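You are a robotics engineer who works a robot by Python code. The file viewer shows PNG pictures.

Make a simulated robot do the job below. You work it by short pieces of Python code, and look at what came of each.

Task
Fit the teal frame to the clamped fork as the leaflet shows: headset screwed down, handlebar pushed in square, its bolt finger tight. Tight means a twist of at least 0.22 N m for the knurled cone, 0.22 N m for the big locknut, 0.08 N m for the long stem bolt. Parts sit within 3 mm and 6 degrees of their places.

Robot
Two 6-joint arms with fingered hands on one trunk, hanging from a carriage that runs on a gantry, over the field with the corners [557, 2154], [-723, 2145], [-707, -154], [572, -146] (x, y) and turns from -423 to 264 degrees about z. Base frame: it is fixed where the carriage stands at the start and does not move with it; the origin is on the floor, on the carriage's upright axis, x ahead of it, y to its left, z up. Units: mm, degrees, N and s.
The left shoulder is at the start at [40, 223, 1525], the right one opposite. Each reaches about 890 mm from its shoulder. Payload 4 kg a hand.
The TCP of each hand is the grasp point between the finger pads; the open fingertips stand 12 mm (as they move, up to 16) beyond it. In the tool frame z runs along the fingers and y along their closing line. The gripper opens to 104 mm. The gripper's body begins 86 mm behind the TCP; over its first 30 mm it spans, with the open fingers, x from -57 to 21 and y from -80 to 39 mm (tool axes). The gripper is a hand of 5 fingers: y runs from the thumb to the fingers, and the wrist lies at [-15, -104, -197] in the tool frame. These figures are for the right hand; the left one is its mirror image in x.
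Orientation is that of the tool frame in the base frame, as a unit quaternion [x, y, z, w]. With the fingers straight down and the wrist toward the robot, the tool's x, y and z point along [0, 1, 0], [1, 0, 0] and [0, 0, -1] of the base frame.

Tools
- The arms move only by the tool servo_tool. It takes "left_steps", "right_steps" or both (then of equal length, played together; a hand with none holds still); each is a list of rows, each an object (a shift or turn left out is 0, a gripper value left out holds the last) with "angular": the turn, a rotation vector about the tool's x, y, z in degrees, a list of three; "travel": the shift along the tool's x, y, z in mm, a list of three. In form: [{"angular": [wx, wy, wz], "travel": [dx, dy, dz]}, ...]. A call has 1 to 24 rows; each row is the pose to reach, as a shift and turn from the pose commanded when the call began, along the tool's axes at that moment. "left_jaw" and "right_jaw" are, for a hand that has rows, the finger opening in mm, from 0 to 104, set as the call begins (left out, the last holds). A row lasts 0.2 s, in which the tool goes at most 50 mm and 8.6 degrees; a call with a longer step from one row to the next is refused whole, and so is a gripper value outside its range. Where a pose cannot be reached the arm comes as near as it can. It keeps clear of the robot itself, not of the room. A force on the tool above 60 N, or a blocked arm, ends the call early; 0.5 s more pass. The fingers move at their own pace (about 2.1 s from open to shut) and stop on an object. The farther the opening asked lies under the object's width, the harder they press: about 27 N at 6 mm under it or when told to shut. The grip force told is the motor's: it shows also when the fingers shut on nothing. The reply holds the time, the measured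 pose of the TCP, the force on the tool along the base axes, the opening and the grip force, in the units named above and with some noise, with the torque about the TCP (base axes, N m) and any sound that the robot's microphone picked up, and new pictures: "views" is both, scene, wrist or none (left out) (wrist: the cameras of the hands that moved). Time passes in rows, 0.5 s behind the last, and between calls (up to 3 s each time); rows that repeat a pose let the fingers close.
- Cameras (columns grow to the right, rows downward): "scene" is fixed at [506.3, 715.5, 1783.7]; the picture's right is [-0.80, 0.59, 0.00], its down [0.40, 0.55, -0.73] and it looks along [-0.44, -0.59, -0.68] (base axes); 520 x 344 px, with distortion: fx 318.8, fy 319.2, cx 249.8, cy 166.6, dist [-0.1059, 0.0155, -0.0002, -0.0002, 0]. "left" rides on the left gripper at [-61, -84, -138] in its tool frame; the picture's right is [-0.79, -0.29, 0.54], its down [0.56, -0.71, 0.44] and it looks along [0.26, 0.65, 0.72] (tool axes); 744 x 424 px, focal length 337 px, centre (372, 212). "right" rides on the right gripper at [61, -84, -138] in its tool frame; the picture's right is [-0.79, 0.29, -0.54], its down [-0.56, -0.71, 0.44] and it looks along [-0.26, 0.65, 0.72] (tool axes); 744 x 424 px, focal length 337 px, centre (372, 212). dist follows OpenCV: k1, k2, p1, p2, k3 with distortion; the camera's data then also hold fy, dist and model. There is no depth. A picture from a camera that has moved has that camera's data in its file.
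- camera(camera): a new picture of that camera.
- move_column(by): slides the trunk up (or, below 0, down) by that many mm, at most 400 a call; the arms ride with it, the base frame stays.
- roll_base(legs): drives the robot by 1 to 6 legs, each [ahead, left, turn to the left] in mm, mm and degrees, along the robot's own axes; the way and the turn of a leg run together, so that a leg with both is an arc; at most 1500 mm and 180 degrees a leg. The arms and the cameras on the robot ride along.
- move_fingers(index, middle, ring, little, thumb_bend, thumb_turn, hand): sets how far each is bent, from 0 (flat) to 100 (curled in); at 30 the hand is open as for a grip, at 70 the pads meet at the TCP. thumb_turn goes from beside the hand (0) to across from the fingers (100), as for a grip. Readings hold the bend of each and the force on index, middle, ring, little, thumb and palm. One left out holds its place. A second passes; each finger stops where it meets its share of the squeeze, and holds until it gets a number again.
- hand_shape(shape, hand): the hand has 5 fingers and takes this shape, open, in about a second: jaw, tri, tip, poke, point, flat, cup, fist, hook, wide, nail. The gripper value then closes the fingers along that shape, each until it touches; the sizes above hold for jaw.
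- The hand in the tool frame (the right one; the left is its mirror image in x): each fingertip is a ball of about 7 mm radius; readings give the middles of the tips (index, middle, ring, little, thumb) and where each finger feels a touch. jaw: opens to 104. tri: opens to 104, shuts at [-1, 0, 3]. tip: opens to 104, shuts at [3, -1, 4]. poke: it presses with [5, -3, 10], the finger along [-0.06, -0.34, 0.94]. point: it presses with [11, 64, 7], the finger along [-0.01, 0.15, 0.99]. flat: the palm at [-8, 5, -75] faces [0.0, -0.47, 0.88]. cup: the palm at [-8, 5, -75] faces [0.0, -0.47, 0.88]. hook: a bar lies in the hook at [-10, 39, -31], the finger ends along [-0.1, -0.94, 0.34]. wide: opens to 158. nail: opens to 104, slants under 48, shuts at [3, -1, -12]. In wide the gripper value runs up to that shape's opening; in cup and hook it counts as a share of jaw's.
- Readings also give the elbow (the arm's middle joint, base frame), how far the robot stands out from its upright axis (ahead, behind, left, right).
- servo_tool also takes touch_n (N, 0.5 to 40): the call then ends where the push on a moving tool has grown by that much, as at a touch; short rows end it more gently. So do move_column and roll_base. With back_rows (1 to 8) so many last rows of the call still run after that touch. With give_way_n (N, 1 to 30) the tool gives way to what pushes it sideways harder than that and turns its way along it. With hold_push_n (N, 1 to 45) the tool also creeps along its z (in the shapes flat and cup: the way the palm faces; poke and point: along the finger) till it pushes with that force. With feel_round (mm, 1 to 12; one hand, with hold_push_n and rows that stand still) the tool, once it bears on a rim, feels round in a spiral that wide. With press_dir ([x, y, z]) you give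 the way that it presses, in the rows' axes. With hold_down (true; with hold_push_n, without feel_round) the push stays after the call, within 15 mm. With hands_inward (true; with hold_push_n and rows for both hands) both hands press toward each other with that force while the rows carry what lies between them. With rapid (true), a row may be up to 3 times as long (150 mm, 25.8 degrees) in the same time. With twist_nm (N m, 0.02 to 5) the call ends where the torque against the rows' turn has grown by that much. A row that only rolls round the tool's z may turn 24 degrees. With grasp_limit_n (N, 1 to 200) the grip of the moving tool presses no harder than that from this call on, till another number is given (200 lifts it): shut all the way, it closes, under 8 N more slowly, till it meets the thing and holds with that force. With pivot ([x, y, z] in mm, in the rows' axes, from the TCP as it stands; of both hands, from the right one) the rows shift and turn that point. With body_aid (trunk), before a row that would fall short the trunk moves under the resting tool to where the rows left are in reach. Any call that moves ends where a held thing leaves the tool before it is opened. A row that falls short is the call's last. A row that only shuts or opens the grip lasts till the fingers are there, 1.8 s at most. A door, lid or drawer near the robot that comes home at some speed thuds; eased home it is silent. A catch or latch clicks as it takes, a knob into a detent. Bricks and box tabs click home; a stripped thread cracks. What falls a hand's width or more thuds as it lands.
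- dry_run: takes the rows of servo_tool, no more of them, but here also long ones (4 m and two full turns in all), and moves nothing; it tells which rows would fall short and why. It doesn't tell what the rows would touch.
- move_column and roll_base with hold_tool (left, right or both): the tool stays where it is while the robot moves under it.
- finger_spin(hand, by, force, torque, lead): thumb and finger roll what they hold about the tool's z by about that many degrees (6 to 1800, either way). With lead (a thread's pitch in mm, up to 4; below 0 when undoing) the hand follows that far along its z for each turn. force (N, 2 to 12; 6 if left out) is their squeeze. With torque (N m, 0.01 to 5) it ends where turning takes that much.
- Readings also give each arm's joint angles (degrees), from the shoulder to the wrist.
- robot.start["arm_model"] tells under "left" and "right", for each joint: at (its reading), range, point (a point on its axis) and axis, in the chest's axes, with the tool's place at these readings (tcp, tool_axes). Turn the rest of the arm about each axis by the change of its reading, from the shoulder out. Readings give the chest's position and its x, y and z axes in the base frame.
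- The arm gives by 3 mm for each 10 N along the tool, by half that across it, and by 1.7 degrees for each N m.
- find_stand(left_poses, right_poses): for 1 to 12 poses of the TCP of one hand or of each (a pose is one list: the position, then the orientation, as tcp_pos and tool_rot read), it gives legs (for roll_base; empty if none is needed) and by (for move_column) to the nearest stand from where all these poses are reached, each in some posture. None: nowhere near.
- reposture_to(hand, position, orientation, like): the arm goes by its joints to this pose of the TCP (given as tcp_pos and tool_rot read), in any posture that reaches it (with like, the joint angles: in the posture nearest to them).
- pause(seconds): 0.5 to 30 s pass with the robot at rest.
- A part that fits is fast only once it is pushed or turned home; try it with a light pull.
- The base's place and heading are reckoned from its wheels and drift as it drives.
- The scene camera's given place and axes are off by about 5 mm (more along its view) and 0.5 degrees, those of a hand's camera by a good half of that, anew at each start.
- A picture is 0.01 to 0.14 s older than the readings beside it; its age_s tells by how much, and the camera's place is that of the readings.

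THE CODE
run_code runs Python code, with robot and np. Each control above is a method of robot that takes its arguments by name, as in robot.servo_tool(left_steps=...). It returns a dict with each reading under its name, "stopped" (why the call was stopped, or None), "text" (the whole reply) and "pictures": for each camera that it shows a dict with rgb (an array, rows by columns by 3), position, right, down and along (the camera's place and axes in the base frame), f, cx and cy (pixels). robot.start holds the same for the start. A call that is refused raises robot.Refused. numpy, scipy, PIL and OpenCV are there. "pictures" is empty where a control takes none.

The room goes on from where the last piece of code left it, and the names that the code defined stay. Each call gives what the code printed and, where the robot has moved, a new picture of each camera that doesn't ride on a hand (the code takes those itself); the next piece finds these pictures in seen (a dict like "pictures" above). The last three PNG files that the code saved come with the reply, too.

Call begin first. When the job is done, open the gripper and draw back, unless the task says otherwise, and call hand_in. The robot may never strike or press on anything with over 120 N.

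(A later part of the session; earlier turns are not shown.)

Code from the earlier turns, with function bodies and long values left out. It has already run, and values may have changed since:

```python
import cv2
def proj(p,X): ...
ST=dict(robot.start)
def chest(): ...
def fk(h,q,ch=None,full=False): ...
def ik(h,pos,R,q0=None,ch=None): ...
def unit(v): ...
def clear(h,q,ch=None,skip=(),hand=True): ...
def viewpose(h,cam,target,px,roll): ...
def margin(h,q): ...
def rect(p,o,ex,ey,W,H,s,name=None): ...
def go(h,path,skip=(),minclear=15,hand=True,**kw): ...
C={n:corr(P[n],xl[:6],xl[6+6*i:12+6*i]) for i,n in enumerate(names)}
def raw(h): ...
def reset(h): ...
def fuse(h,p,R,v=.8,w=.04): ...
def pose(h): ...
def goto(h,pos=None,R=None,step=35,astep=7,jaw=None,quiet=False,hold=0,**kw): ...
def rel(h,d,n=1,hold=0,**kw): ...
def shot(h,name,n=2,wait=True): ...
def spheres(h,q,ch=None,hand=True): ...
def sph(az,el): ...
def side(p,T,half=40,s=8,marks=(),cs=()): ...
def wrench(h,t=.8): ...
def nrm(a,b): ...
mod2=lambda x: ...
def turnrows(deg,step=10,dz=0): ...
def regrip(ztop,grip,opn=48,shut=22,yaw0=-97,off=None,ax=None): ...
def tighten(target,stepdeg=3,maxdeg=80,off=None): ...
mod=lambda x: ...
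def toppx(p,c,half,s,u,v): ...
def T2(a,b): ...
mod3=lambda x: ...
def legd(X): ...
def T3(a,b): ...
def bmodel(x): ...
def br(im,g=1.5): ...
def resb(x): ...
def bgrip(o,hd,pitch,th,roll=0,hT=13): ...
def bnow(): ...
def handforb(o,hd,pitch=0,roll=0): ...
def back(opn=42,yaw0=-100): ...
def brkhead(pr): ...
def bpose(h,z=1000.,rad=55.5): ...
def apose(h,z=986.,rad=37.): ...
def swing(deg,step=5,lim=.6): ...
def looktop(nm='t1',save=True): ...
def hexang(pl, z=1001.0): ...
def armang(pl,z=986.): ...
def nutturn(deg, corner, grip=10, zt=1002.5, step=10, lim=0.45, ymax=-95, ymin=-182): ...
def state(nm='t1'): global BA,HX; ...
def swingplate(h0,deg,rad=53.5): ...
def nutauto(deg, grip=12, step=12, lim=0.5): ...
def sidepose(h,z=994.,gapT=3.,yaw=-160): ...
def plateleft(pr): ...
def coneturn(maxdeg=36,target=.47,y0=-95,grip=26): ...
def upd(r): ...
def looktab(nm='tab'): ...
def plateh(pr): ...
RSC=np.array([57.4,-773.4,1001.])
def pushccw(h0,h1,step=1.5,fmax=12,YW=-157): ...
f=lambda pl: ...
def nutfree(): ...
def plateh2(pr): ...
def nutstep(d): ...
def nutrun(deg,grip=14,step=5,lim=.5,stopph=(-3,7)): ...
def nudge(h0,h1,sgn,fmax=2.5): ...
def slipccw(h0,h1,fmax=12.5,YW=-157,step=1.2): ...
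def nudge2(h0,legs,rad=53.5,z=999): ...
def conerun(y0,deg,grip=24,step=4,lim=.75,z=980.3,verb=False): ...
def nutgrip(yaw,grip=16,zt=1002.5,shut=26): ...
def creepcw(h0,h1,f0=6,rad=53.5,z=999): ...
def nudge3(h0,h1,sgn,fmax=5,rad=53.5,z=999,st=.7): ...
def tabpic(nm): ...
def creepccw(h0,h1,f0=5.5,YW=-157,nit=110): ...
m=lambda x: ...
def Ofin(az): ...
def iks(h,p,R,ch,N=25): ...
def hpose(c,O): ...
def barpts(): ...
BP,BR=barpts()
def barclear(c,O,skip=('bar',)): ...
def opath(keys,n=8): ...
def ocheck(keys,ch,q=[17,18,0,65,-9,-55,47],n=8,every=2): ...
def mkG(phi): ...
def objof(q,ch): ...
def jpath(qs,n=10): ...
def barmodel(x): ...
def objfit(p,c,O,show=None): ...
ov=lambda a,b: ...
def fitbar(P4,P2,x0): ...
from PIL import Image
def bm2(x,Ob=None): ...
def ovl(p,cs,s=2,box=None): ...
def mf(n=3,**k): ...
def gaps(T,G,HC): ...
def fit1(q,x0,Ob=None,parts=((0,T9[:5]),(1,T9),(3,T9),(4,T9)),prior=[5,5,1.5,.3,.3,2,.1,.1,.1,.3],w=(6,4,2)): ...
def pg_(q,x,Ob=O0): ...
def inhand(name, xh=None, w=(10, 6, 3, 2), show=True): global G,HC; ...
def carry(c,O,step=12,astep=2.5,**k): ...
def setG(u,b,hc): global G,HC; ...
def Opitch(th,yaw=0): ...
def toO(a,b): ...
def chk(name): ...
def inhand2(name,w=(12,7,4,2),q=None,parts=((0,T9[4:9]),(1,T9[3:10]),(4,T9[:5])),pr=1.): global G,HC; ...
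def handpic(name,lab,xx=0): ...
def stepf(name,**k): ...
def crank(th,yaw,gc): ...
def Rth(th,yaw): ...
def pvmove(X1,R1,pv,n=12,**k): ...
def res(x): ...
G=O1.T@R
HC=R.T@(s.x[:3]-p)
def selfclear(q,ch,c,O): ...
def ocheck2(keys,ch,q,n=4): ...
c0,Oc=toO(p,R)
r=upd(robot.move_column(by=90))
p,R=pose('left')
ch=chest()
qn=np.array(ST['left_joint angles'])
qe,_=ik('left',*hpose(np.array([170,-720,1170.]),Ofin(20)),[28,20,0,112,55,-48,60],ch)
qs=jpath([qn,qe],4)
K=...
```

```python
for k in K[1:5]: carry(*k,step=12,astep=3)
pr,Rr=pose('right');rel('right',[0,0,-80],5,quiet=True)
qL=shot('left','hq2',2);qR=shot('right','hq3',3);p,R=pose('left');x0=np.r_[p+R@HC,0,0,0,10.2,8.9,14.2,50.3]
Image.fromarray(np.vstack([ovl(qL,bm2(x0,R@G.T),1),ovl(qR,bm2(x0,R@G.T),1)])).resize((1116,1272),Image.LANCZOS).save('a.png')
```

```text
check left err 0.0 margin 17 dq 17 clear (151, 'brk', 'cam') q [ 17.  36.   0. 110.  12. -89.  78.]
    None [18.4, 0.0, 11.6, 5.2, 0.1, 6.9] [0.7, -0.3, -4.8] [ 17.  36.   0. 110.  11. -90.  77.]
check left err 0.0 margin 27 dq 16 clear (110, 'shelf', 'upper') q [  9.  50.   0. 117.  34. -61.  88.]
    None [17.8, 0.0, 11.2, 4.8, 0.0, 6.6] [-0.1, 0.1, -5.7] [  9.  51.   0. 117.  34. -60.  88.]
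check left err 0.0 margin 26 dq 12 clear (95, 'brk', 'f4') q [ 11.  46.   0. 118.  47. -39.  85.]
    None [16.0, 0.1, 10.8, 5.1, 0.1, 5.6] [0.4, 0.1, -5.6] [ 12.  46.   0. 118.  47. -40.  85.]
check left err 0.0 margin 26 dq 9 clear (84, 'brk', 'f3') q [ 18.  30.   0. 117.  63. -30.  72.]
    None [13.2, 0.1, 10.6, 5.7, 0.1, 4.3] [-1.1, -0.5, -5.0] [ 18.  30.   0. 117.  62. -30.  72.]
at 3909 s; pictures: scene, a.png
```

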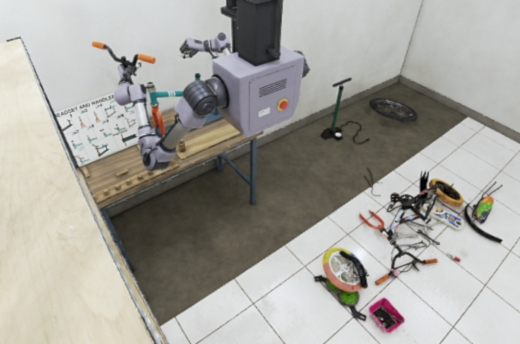

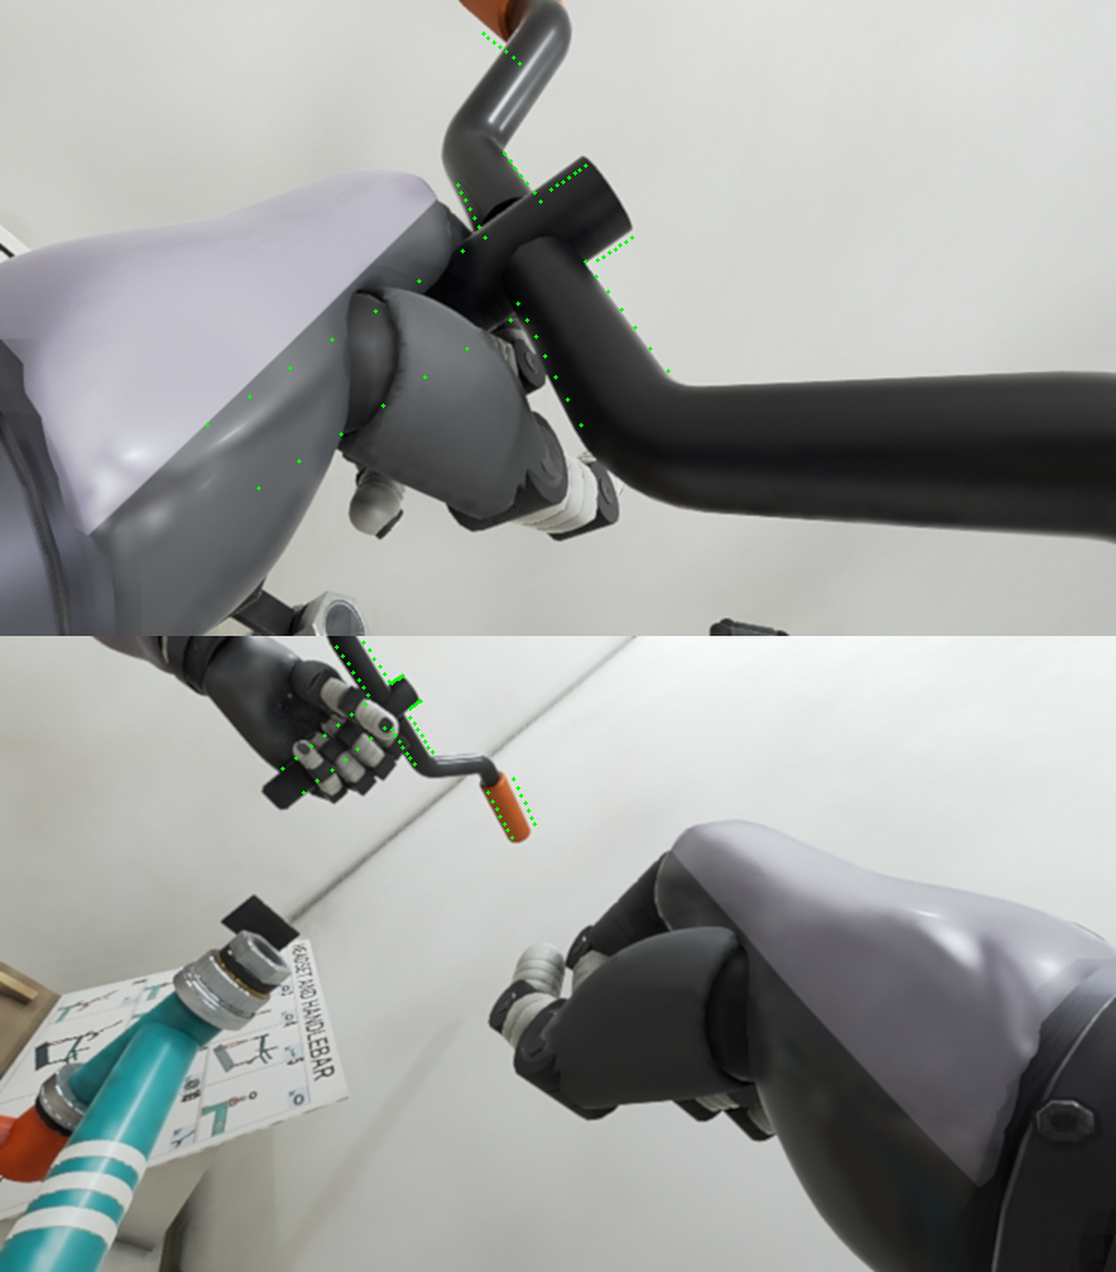

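```python
carry([100,-755,1165.],Ofin(20),step=12);carry([56.3,-774.1,1155.],Ofin(20),step=8)
ch=chest();qL_=np.array(ST['left_joint angles']);CL,rL,_=spheres('left',qL_,ch);p,R=pose('left');c,O=toO(p,R)
CL=np.vstack([CL,c+BP@O.T]);rL=np.r_[rL,BR]
def rclear(q):
    Cs,rs,nm=spheres('right',q,ch);return round(float((np.linalg.norm(Cs[:,None]-CL[None],axis=2)-rs[:,None]-rL[None]).min()))
TG=np.array([56.3,-774.1,1040]);res_=[]
for az in (110,125,140,165,185,205):
  n=0
  for d in (220,260,300,350,420,490):
    for el in (0,12):
      for px in ((230,130),(300,80),(450,110),(570,200),(620,320)):
        for roll in (-135,-90,-45,0,45,90):
            p_,R_=viewpose('right',TG+d*sph(az,el),TG,px,roll)
            if np.linalg.norm(p_+R_@[-15,-104,-197]-[-372,-174,1202])>700: continue
            q,e=ik('right',p_,R_,ST['right_joint angles'],ch)
            if e<1 and margin('right',q)>5 and q[3]>22 and q[1]>-10.5 and abs(q[5])>15:
                c_=clear('right',q,ch)
                if c_[0]>30 and rclear(q)>40: res_.append((az,el,d,px,roll,p_,R_,q,c_));n+=1
    if n>=2: break
for i,r in enumerate(res_[:50]): print(i,r[:5],r[5].round(),r[7].round(),r[8])
```

```text
check left err 0.0 margin 29 dq 10 clear (57, 'brk', 'palm') q [ 24.  11.   0. 112.  52. -39.  65.]
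    None [12.5, 0.0, 10.3, 5.9, 0.0, 3.9] [0.0, 0.4, -5.2] [ 24.  11.   0. 112.  52. -39.  65.]
check left err 0.0 margin 25 dq 5 clear (48, 'brk', 'palm') q [ 26.   2.   0. 108.  48. -41.  60.]
    None [12.1, 0.0, 10.2, 5.8, 0.0, 3.7] [-0.1, 0.3, -5.8] [ 26.   2.   0. 108.  47. -41.  60.]
0 (140, 0, 490, (230, 130), 45) [-226. -574.  951.] [ -6.  -1.   0. 137.  50. -67.  21.] (123, 'rest', 'f3')
1 (140, 0, 490, (300, 80), 45) [-214. -555.  942.] [ -2.   2.   0. 135.  58. -77.  14.] (130, 'rest', 'f3')
2 (140, 0, 490, (300, 80), 90) [-168. -501.  967.] [-11.  -3.   0. 137.  69. -76.  46.] (177, 'rest', 'palm')
3 (140, 0, 490, (450, 110), 0) [-229. -581.  958.] [  13.   -9.    0.  136.   44. -105.  -40.] (143, 'frame', 'f3')
4 (140, 0, 490, (450, 110), 45) [-184. -528.  957.] [  5.   3.   0. 131.  75. -88.  -5.] (160, 'frame', 'f3')
5 (140, 0, 490, (450, 110), 90) [-153. -491. 1005.] [ -4.   1.   0. 130.  92. -74.  21.] (185, 'rest', 'wrist')
6 (140, 0, 490, (570, 200), 45) [-162. -496.  977.] [  10.    0.    0.  128.   88. -100.  -19.] (185, 'rest', 'fore')
7 (140, 0, 490, (570, 200), 90) [-148. -478. 1047.] [  2.   1.   0. 124. 110. -77.   0.] (159, 'rest', 'fore')
8 (140, 0, 490, (620, 320), 45) [-152. -477. 1001.] [  13.   -2.    0.  128.   96. -104.  -30.] (190, 'rest', 'fore')
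9 (140, 0, 490, (620, 320), 90) [-152. -477. 1079.] [  5.   1.   0. 122. 120. -76. -16.] (152, 'rest', 'fore')
10 (140, 12, 490, (450, 110), 45) [-192. -522. 1030.] [  18.    0.    0.  137.   71. -106.   19.] (179, 'frame', 'f3')
11 (140, 12, 490, (570, 200), 45) [-167. -492. 1051.] [  22.   -2.    0.  133.   87. -110.    6.] (185, 'bench', 'upper')
12 (140, 12, 490, (570, 200), 90) [-141. -484. 1119.] [ 10.  -3.   0. 136.  94. -80.  29.] (206, 'bench', 'upper')
13 (140, 12, 490, (620, 320), 45) [-152. -476. 1075.] [  25.   -4.    0.  131.   96. -110.   -5.] (186, 'bench', 'upper')
14 (140, 12, 490, (620, 320), 90) [-140. -487. 1151.] [ 13.  -3.   0. 132. 103. -75.  12.] (196, 'bench', 'upper')
15 (165, 0, 350, (230, 130), -135) [-134. -694. 1129.] [  25.   -8.    0.  115.   81.  -78. -163.] (105, 'frame', 'cam')
16 (165, 0, 350, (230, 130), -90) [-153. -763. 1123.] [  33.   -6.    0.  106.   75.  -71. -117.] (105, 'frame', 'cam')
17 (165, 0, 350, (230, 130), -45) [-165. -807. 1068.] [ 39.  -4.   0.  93.  71. -69. -78.] (70, 'frame', 'f4')
18 (165, 0, 350, (300, 80), -45) [-170. -815. 1046.] [ 40.  -8.   0.  94.  55. -75. -80.] (56, 'frame', 'f4')
19 (165, 12, 350, (230, 130), -45) [-155. -810. 1110.] [ 48.  -9.   0.  93.  56. -81. -69.] (120, 'frame', 'f4')
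20 (165, 12, 350, (230, 130), 0) [-167. -800. 1040.] [ 47.  -6.   0.  85.  54. -83. -31.] (71, 'frame', 'f4')
21 (165, 12, 350, (300, 80), 0) [-172. -789. 1020.] [ 50.  -8.   0.  82.  48. -93. -39.] (54, 'frame', 'f4')
22 (165, 12, 350, (450, 110), 90) [-121. -641. 1048.] [  39.   -5.    0.   82.   91. -101.   25.] (36, 'frame', 'palm')
23 (165, 12, 350, (570, 200), 90) [-113. -630. 1090.] [  44.   -6.    0.   73.  107. -102.    6.] (42, 'frame', 'wrist')
24 (165, 12, 350, (620, 320), 90) [-110. -632. 1122.] [  48.   -7.    0.   67.  116. -101.   -9.] (45, 'frame', 'fore')
25 (185, 0, 300, (230, 130), -90) [ -94. -830. 1123.] [  58.   -5.    0.   59.   95.  -83. -140.] (50, 'frame', 'cam')
26 (185, 0, 300, (300, 80), -90) [ -95. -853. 1113.] [  54.   -8.    0.   69.   81.  -75. -141.] (50, 'frame', 'cam')
27 (185, 12, 300, (230, 130), -90) [ -74. -829. 1153.] [  64.   -9.    0.   62.   81.  -87. -132.] (101, 'frame', 'cam')
28 (185, 12, 300, (300, 80), -45) [ -88. -885. 1078.] [  81.  -10.    0.   26.   64.  -77. -110.] (101, 'frame', 'cam')
at 3914 s; pictures: scene
```

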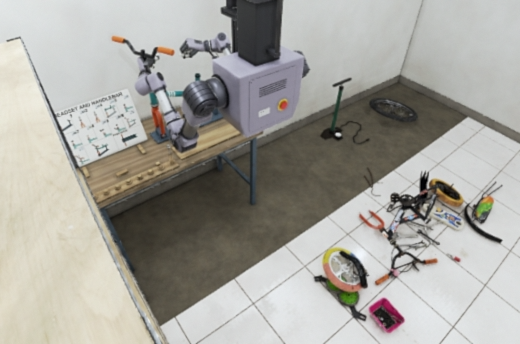

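```python
VW={i:(r[5],r[6]) for i,r in enumerate(res_)}
def leftballs():
    ch=chest();CL,rL,_=spheres('left',np.array(ST['left_joint angles']),ch)
    c,O=BARPOSE() ;return np.vstack([CL,c+BP@O.T]),np.r_[rL,BR]
BARPOSE=lambda: toO(*pose('left'))
def goR(p1,R1,run=True,nseg=4,minc=20):
    ch=chest();q0=np.array(ST['right_joint angles']);CL,rL=leftballs()
    qs=[s for s in [ik('right',p1,R1,q0,ch)] if s[1]<1];q1=qs[0][0]
    path=[fk('right',q_,ch) for q_ in jpath([q0,q1],nseg)];path[-1]=(p1,R1)
    w=min(clear('right',q_,ch) for q_ in jpath([q0,q1],16))
    def rc(q):
        Cs,rs,nm=spheres('right',q,ch);return round(float((np.linalg.norm(Cs[:,None]-CL[None],axis=2)-rs[:,None]-rL[None]).min()))
    wl=min(rc(q_) for q_ in jpath([q0,q1],16));print('goR',q1.round(),w,'left',wl)
    if run and w[0]>=minc and wl>=minc: return go('right',path,minclear=minc-5)
shot('right','v0',4)
goR(*VW[4]);shot('right','vB',4);shot('right','vB',6)
def crop(q,X,h,s):
    u,v=proj(q,np.array([X],float))[0];return cv2.getRectSubPix(cv2.resize(q['rgb'],None,fx=s,fy=s,interpolation=cv2.INTER_CUBIC),(2*h*s,2*h*s),((u+.5)*s,(v+.5)*s))
print(RSC)
Image.fromarray(np.hstack([crop(C['v0'],TG+[0,0,30],110,4),crop(C['vB'],TG+[0,0,30],110,4)])).resize((1600,800)).save('a.png')
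```

```text
goR [  5.   3.   0. 131.  75. -88.  -5.] (56, 'frame', 'f3') left 118
check right err 0.0 margin 13 dq 7 clear (56, 'frame', 'f3') q [  5.   3.   0. 131.  75. -88.  -5.]
t 3918.7 stopped: None
  right [-185.2, -528.3, 960.1] [0.801, 0.422, 0.416, 0.087] F [-0.5, 0.6, -0.5] T [0.01, 0.02, -0.04] gap 0.0 gf 0.0 ff [0.0, 0.0, 0.0, 0.1, 0.0, 0.0] J [5.3, 3.6, 0.0, 131.2, 75.2, -88.3, -4.3]
[  57.4 -773.4 1001. ]
at 3920 s; pictures: scene, a.png
```

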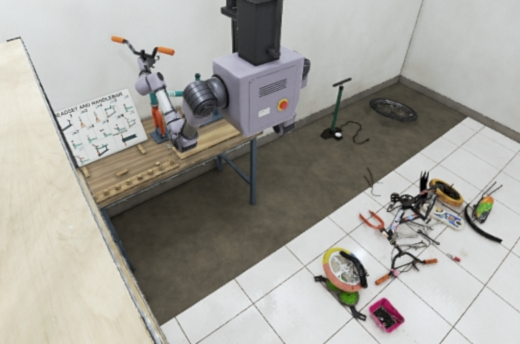

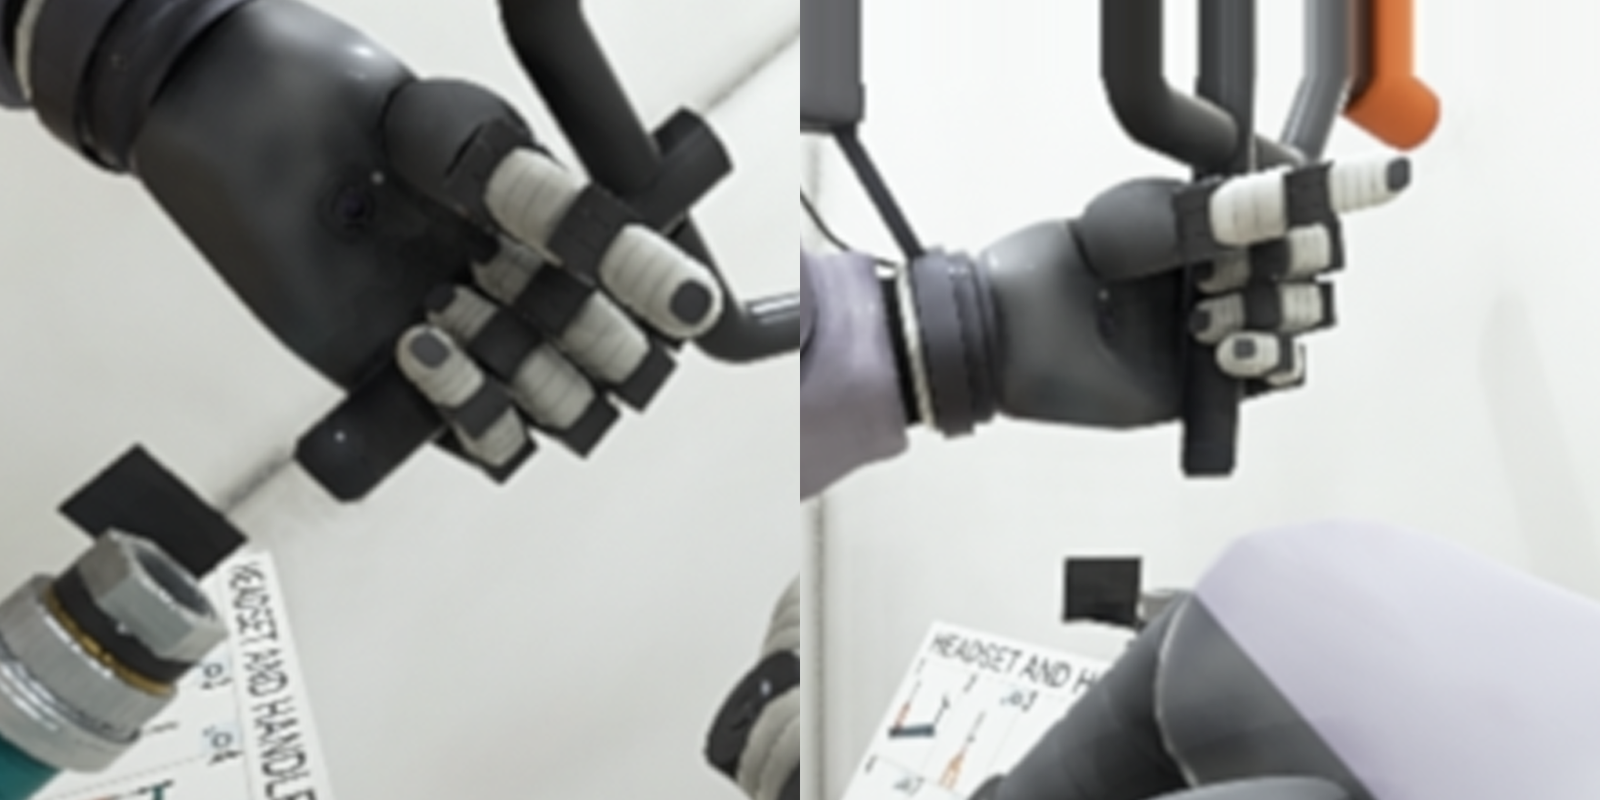

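```python
goR(*VW[0]);shot('right','vB',4);shot('right','vB',6)
TT=np.array([57.4,-773.4,1060])
Image.fromarray(np.hstack([side(C['v0'],TT,130,3),side(C['vB'],TT,130,3)])).save('a.png')
Image.fromarray(cv2.resize(C['vB']['rgb'],None,fx=2,fy=2,interpolation=cv2.INTER_CUBIC)).save('b.png')
```

```text
goR [ -6.  -1.   0. 137.  50. -67.  21.] (123, 'rest', 'f3') left 231
check right err 0.0 margin 7 dq 3 clear (123, 'rest', 'f3') q [ -6.  -1.   0. 137.  50. -67.  21.]
t 3923.1 stopped: None
  right [-225.7, -574.7, 950.2] [0.851, 0.088, 0.502, 0.126] F [-0.2, 0.1, 0.5] T [-0.02, 0.0, 0.01] gap 0.0 gf 0.1 ff [0.0, 0.0, 0.0, 0.0, 0.0, 0.1] J [-6.1, -0.5, 0.0, 136.7, 50.5, -67.2, 20.8]
at 3924 s; pictures: scene, a.png, b.png
```

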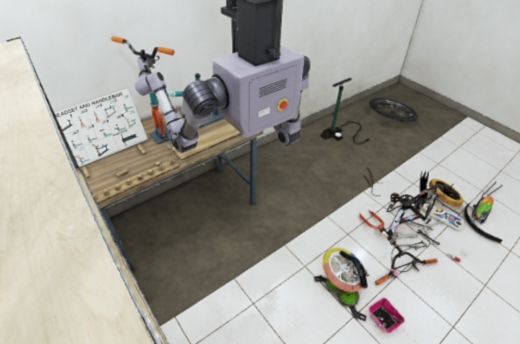

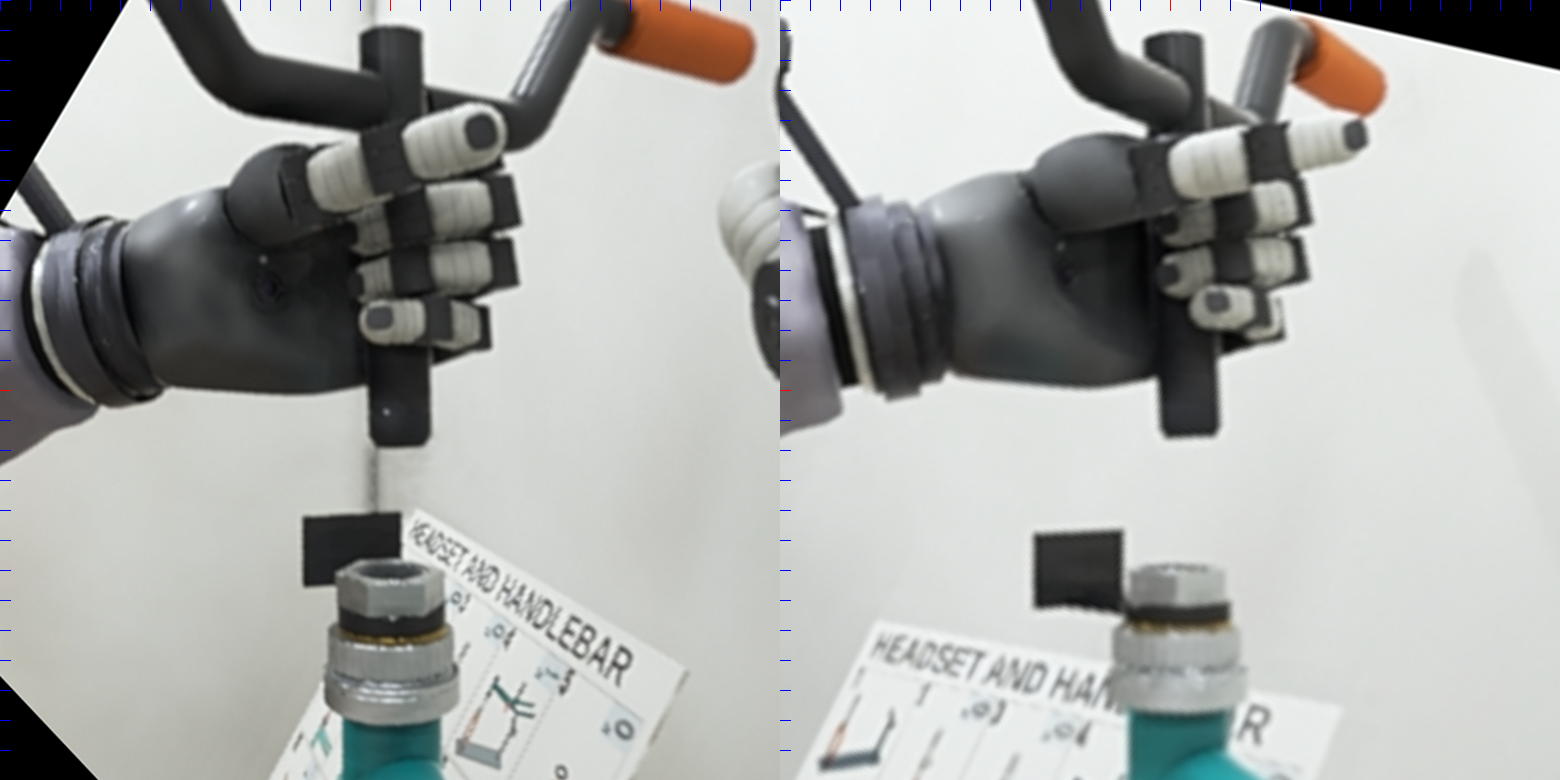

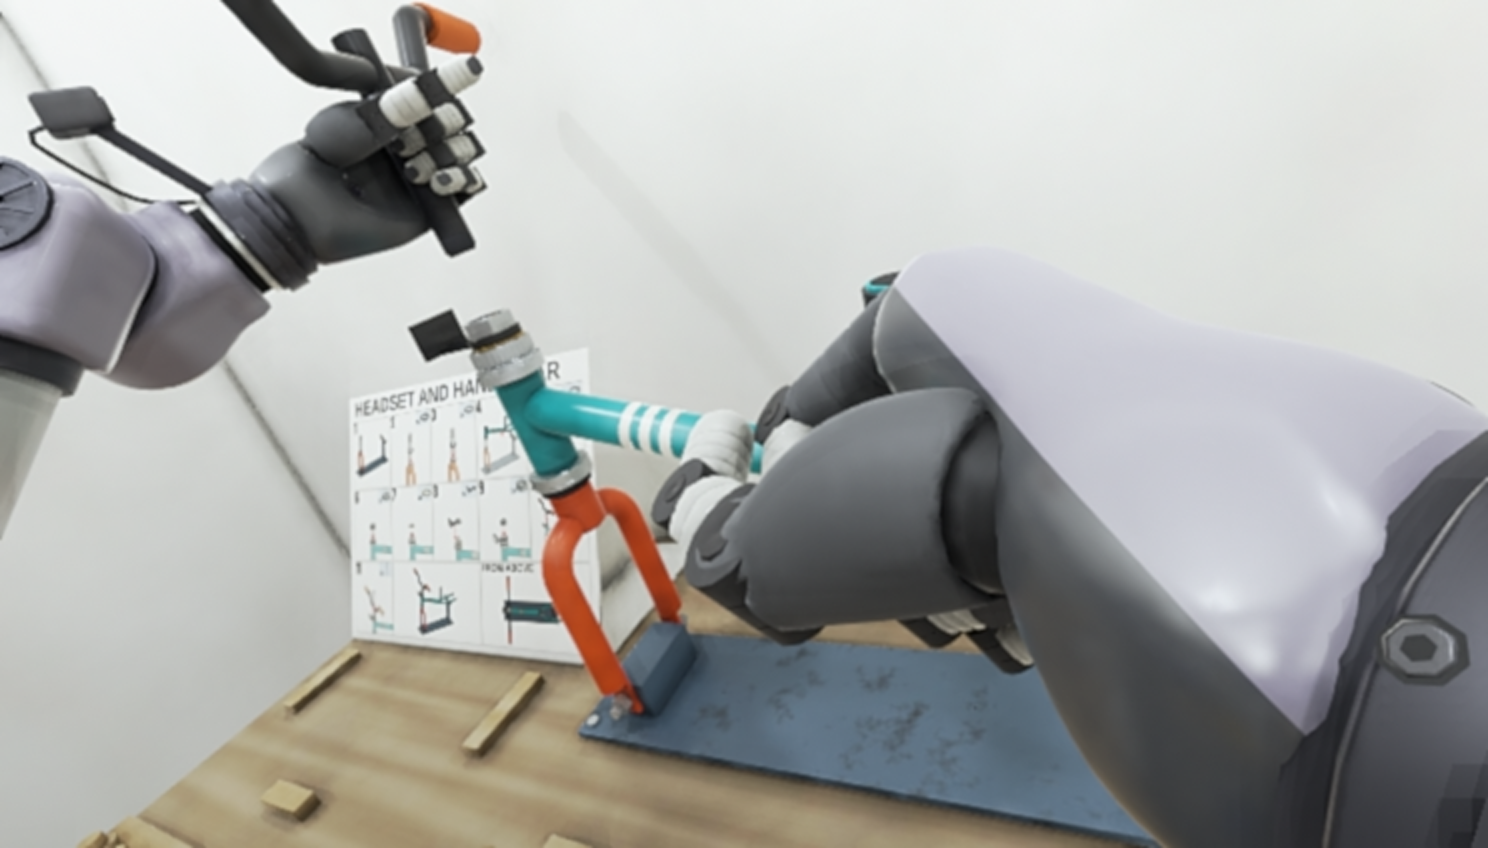

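```python
from scipy.ndimage import gaussian_filter1d
def lat(q,z,guess,w,dz=3,tol=3.5):
    # sideways offset (mm, to the right as seen) of a cylinder of width w at height z over the steerer
    T=np.array([57.4,-773.4,z]);d=T-q['position'];dh=unit([d[0],d[1],0]);ex=np.cross(dh,[0,0,1.]);s=10
    im=rect(q,T-40*ex+[0,0,dz],ex,[0,0,-1.],80,2*dz,s).astype(float).mean(0)
    g=np.linalg.norm(gaussian_filter1d(im,6,axis=0,order=1),axis=1);xs=np.arange(len(g))/s-40
    e=[]
    for e0 in (guess-w/2,guess+w/2):
        m=np.abs(xs-e0)<tol;k=np.argmax(g*m);ww=(np.abs(xs-xs[k])<1.5)*g**3;e.append((ww*xs).sum()/ww.sum())
    return (e[0]+e[1])/2,e[1]-e[0],ex[:2]
def meas(q,dz=0,g=(0,0,0),zt=1050,zs=1172):
    r=[lat(q,zs+dz,g[0],20.4,2),lat(q,zt+dz,g[1],20.4,2),lat(q,974,g[2],41,2),lat(q,985,g[2],35,1.5),lat(q,925,g[2],33,3)]
    print([(round(a,1),round(b,1)) for a,b,_ in r],r[0][2].round(2));return r
goR(*VW[17]);goR(*VW[25]);shot('right','vA',4);shot('right','vA',6)
mA=meas(C['vA'],g=(0,2,0));m0=meas(C['v0'],g=(0,3,0));mB=meas(C['vB'],g=(1.5,6,3))
Image.fromarray(side(C['vA'],TT,130,5)).save('a.png')
```

```text
goR [ 39.  -4.   0.  93.  71. -69. -78.] (50, 'frame', 'f4') left 135
check right err 0.0 margin 12 dq 13 clear (50, 'frame', 'f4') q [ 39.  -4.   0.  93.  71. -69. -78.]
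t 3929.0 stopped: None
  right [-163.3, -807.0, 1069.4] [0.657, 0.546, 0.031, 0.519] F [0.8, -0.2, -0.3] T [-0.01, 0.01, -0.02] gap 0.0 gf 0.1 ff [0.1, 0.1, 0.0, 0.0, 0.1, 0.0] J [39.0, -3.9, 0.0, 92.9, 71.0, -68.5, -77.8]
goR [  58.   -5.    0.   59.   95.  -83. -140.] (49, 'frame', 'cam') left 72
check right err 0.0 margin 18 dq 8 clear (49, 'frame', 'cam') q [  58.   -5.    0.   59.   95.  -83. -140.]
t 3932.2 stopped: None
  right [-95.8, -831.2, 1121.7] [0.315, 0.633, -0.116, 0.698] F [-0.4, -1.2, 0.2] T [-0.01, 0.0, 0.0] gap 0.0 gf 0.1 ff [0.0, 0.0, 0.0, 0.0, 0.0, 0.1] J [58.6, -4.7, 0.0, 58.0, 95.1, -82.8, -140.3]
[(np.float64(1.4), np.float64(20.1)), (np.float64(3.5), np.float64(21.0)), (np.float64(1.0), np.float64(43.0)), (np.float64(1.1), np.float64(36.3)), (np.float64(1.0), np.float64(34.0))] [ 0.08 -1.  ]
[(np.float64(0.1), np.float64(20.4)), (np.float64(3.1), np.float64(20.8)), (np.float64(0.2), np.float64(42.7)), (np.float64(0.4), np.float64(36.0)), (np.float64(1.2), np.float64(35.2))] [-0.26 -0.97]
[(np.float64(1.4), np.float64(19.6)), (np.float64(6.4), np.float64(19.9)), (np.float64(2.0), np.float64(42.6)), (np.float64(2.2), np.float64(34.9)), (np.float64(4.4), np.float64(36.9))] [-0.64 -0.77]
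at 3933 s; pictures: scene, a.png
```

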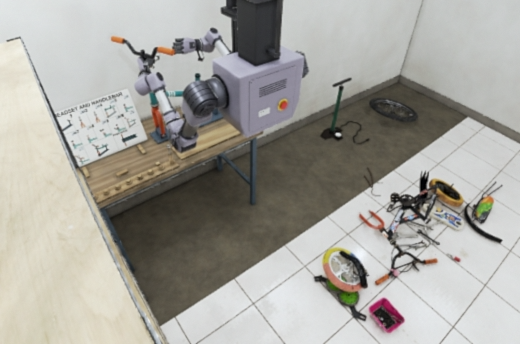

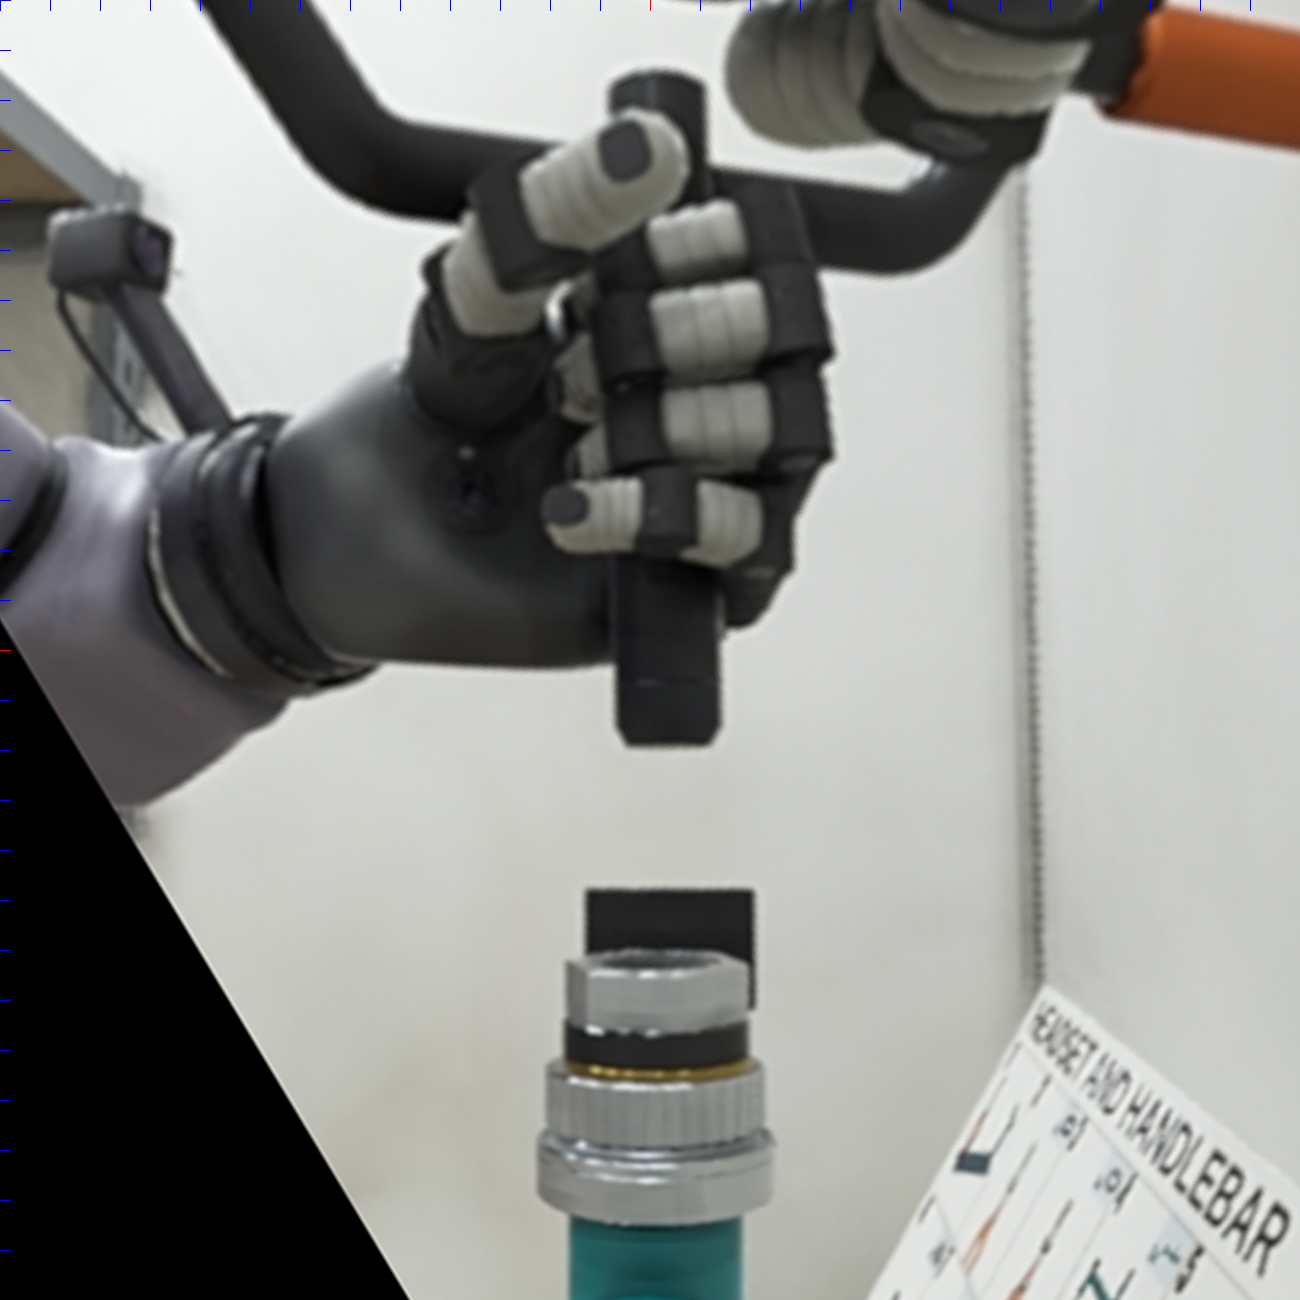

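```python
def solveoff(ms):
    A=np.array([m[0][2] for m in ms]);ref=np.array([(m[2][0]+m[3][0])/2 for m in ms])
    return [np.linalg.lstsq(A,np.array([m[k][0] for m in ms])-ref,rcond=None)[0] for k in (0,1)]
dt,dp=solveoff([mA,m0,mB]);print(dt,dp)
SCL=np.array([56.3,-774.1,1001.])
def setbar(dt,dp,ztip,span=122):
    global G,HC
    p,R=pose('left');u=unit(np.r_[dt-dp,span]);tip=SCL+np.r_[dp,ztip]-u*0
    b=(R@G.T)[:,0];b=unit(b-u*(b@u));O=np.column_stack([b,u,np.cross(b,u)]);G=O.T@R;HC=R.T@(tip+109*u-p);print('HC',HC.round(1),G.round(3))
setbar(dt,dp,43)
def barat(h,az=20): return SCL+[0,0,109+h],Ofin(az)
carry(*barat(30),step=3);carry(*barat(13),step=3)
for k in range(2): upd(robot.pause(seconds=.5));fuse('left',*raw('left'))
print(toO(*pose('left'))[0]-barat(13)[0])
shot('right','vA2',6);mA=meas(C['vA2'],dz=-30,g=(1,1,1))
Image.fromarray(side(C['vA2'],TT+[0,0,-20],110,5)).save('a.png')
goR(*VW[17]);shot('right','vC2',6);m0=meas(C['vC2'],dz=-30,g=(0,0,0))
goR(*VW[0]);shot('right','vB2',4);shot('right','vB2',6);mB=meas(C['vB2'],dz=-30,g=(2,2,2))
Image.fromarray(side(C['vB2'],TT+[0,0,-20],110,5)).save('b.png')
print(solveoff([mA,m0,mB]))
```

```text
[ 1.45 -0.23] [-3.38 -2.49]
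HC [-29.3   9.  -60.3] [[-0.13 -0.99 -0.06]
 [-0.98  0.12  0.13]
 [-0.12  0.08 -0.99]]
check left err 0.0 margin 25 dq 1 clear (40, 'brk', 'palm') q [ 26.   2.   0. 108.  47. -42.  58.]
    None [10.9, 0.0, 9.9, 5.7, 0.0, 4.0] [0.8, -0.4, -5.5] [ 26.   2.   0. 108.  48. -42.  58.]
check left err 0.0 margin 25 dq 1 clear (24, 'fork', 'palm') q [ 24.   3.   0. 107.  50. -40.  55.]
    None [10.9, 0.0, 9.8, 5.7, 0.0, 4.1] [0.0, -0.6, -5.4] [ 24.   3.   0. 108.  50. -40.  56.]
[ 0.59  0.44 -0.42]
[(np.float64(0.2), np.float64(20.3)), (np.float64(0.2), np.float64(20.7)), (np.float64(1.0), np.float64(43.0)), (np.float64(1.1), np.float64(36.3)), (np.float64(1.0), np.float64(34.0))] [ 0.08 -1.  ]
goR [ 39.  -4.   0.  93.  71. -69. -78.] (49, 'frame', 'cam') left 73
check right err 0.0 margin 18 dq 8 clear (49, 'frame', 'cam') q [ 39.  -4.   0.  93.  71. -69. -78.]
t 3941.9 stopped: None
  right [-164.8, -806.2, 1069.7] [0.657, 0.547, 0.035, 0.518] F [-0.1, -0.4, -0.3] T [-0.01, 0.01, 0.03] gap 0.0 gf 0.1 ff [0.0, 0.0, 0.0, 0.1, 0.0, 0.1] J [38.9, -3.9, 0.0, 93.0, 71.1, -68.7, -77.6]
[(np.float64(0.2), np.float64(20.4)), (np.float64(0.4), np.float64(20.7)), (np.float64(0.7), np.float64(43.0)), (np.float64(0.9), np.float64(36.2)), (np.float64(2.1), np.float64(35.9))] [-0.26 -0.96]
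goR [ -6.  -1.   0. 137.  50. -67.  21.] (51, 'frame', 'f4') left 133
check right err 0.0 margin 7 dq 13 clear (51, 'frame', 'f4') q [ -6.  -1.   0. 137.  50. -67.  21.]
t 3947.4 stopped: None
  right [-225.3, -575.5, 951.5] [0.851, 0.085, 0.502, 0.128] F [0.0, -1.3, 0.3] T [-0.02, 0.0, 0.01] gap 0.0 gf 0.1 ff [0.0, 0.1, 0.1, 0.0, 0.1, 0.1] J [-6.0, -0.8, 0.0, 136.8, 50.1, -67.3, 21.0]
[(np.float64(-0.3), np.float64(20.0)), (np.float64(0.8), np.float64(19.7)), (np.float64(1.0), np.float64(42.6)), (np.float64(1.3), np.float64(34.6)), (np.float64(1.6), np.float64(33.5))] [-0.64 -0.77]
[array([1.13, 0.7 ]), array([-0.48,  0.72])]
at 3948 s; pictures: scene, a.png, b.png
```

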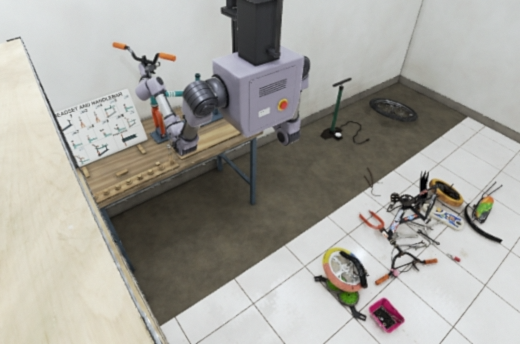

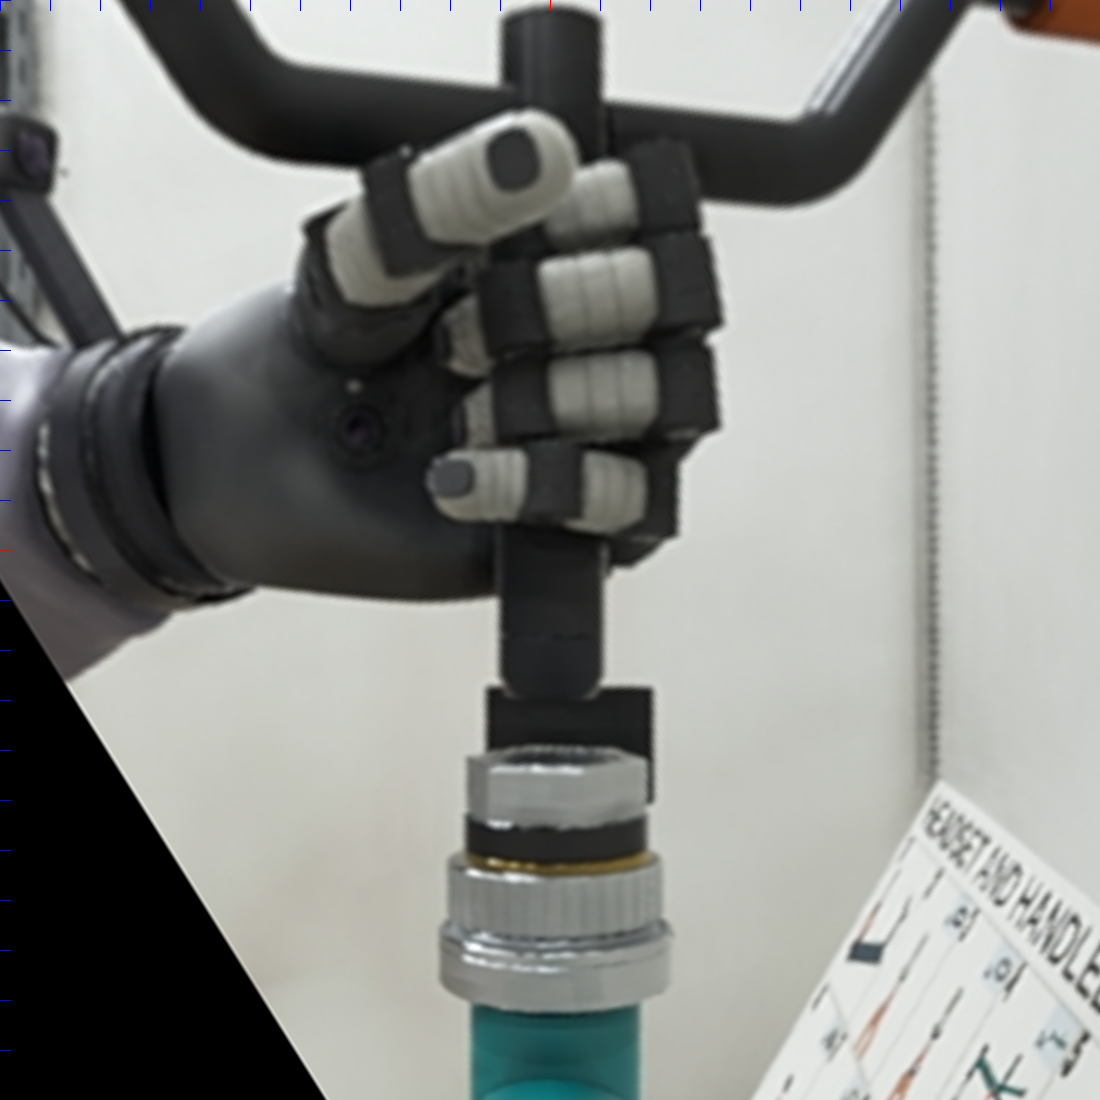

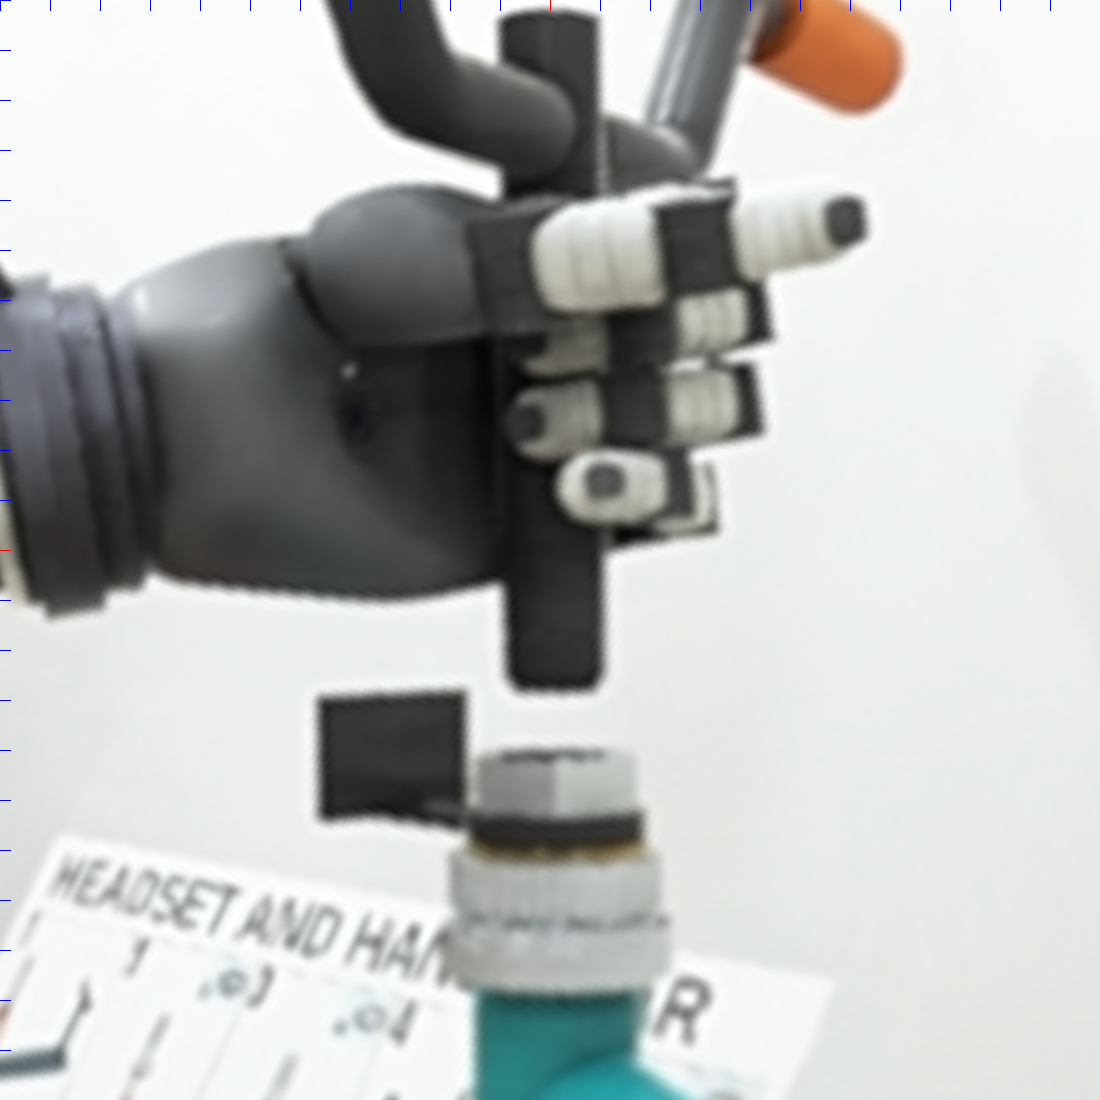

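```python
dt,dp=solveoff([mA,m0,mB]);setbar(dt,dp,13)
goto('left',*hpose(*barat(8)),step=1.5,quiet=True)
print(wrench('left',1))
for h in (2,-4,-10,-16):
    r=goto('left',*hpose(*barat(h)),step=1.2,quiet=True,touch_n=3);print(h,wrench('left',1),ST['left_finger forces'],(toO(*pose('left'))[0]-barat(0)[0]).round(1))
    if r['stopped']: break
shot('right','vB3',4);Image.fromarray(side(C['vB3'],TT+[0,0,-30],110,5)).save('a.png')
```

```text
HC [-29.8   9.  -60.7] [[-0.13 -0.99 -0.06]
 [-0.99  0.12  0.12]
 [-0.11  0.07 -0.99]]
(array([ 0.19,  0.  , -5.29]), array([-0.11,  0.31, -0.01]))
2 (array([-0.07, -0.08, -5.23]), array([-0.14,  0.31,  0.01])) [10.5, 0.0, 9.8, 5.7, 0.0, 4.6] [-0.2  0.1  1.7]
t 3954.8 stopped: stopped in row 5 (left hand): the force on the tool changed by as much as was asked; the commanded pose now lies on the row's line, as far along as the tool got
  left [-4.3, -795.7, 1083.5] [-0.658, -0.094, 0.721, -0.198] F [0.0, 1.4, -4.2] T [0.01, 0.34, 0.07] gap 49.4 gf 15.4 ff [10.9, 0.1, 10.4, 4.7, 0.0, 4.3] J [22.9, 2.9, 0.0, 106.2, 51.7, -38.7, 52.3]
   est [  -4.3 -795.7 1083.5]
   >> ["stopped in row 5 (left hand): the force on the tool changed by as much as was asked; the commanded pose now lies on the row's line, as far along as the tool got"]
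-4 (array([-0.8 ,  0.51, -4.8 ]), array([-0.05,  0.37,  0.07])) [10.8, 0.1, 10.4, 5.1, 0.0, 4.0] [ 0.1 -0.9 -3.2]
at 3956 s; pictures: scene, a.png
```

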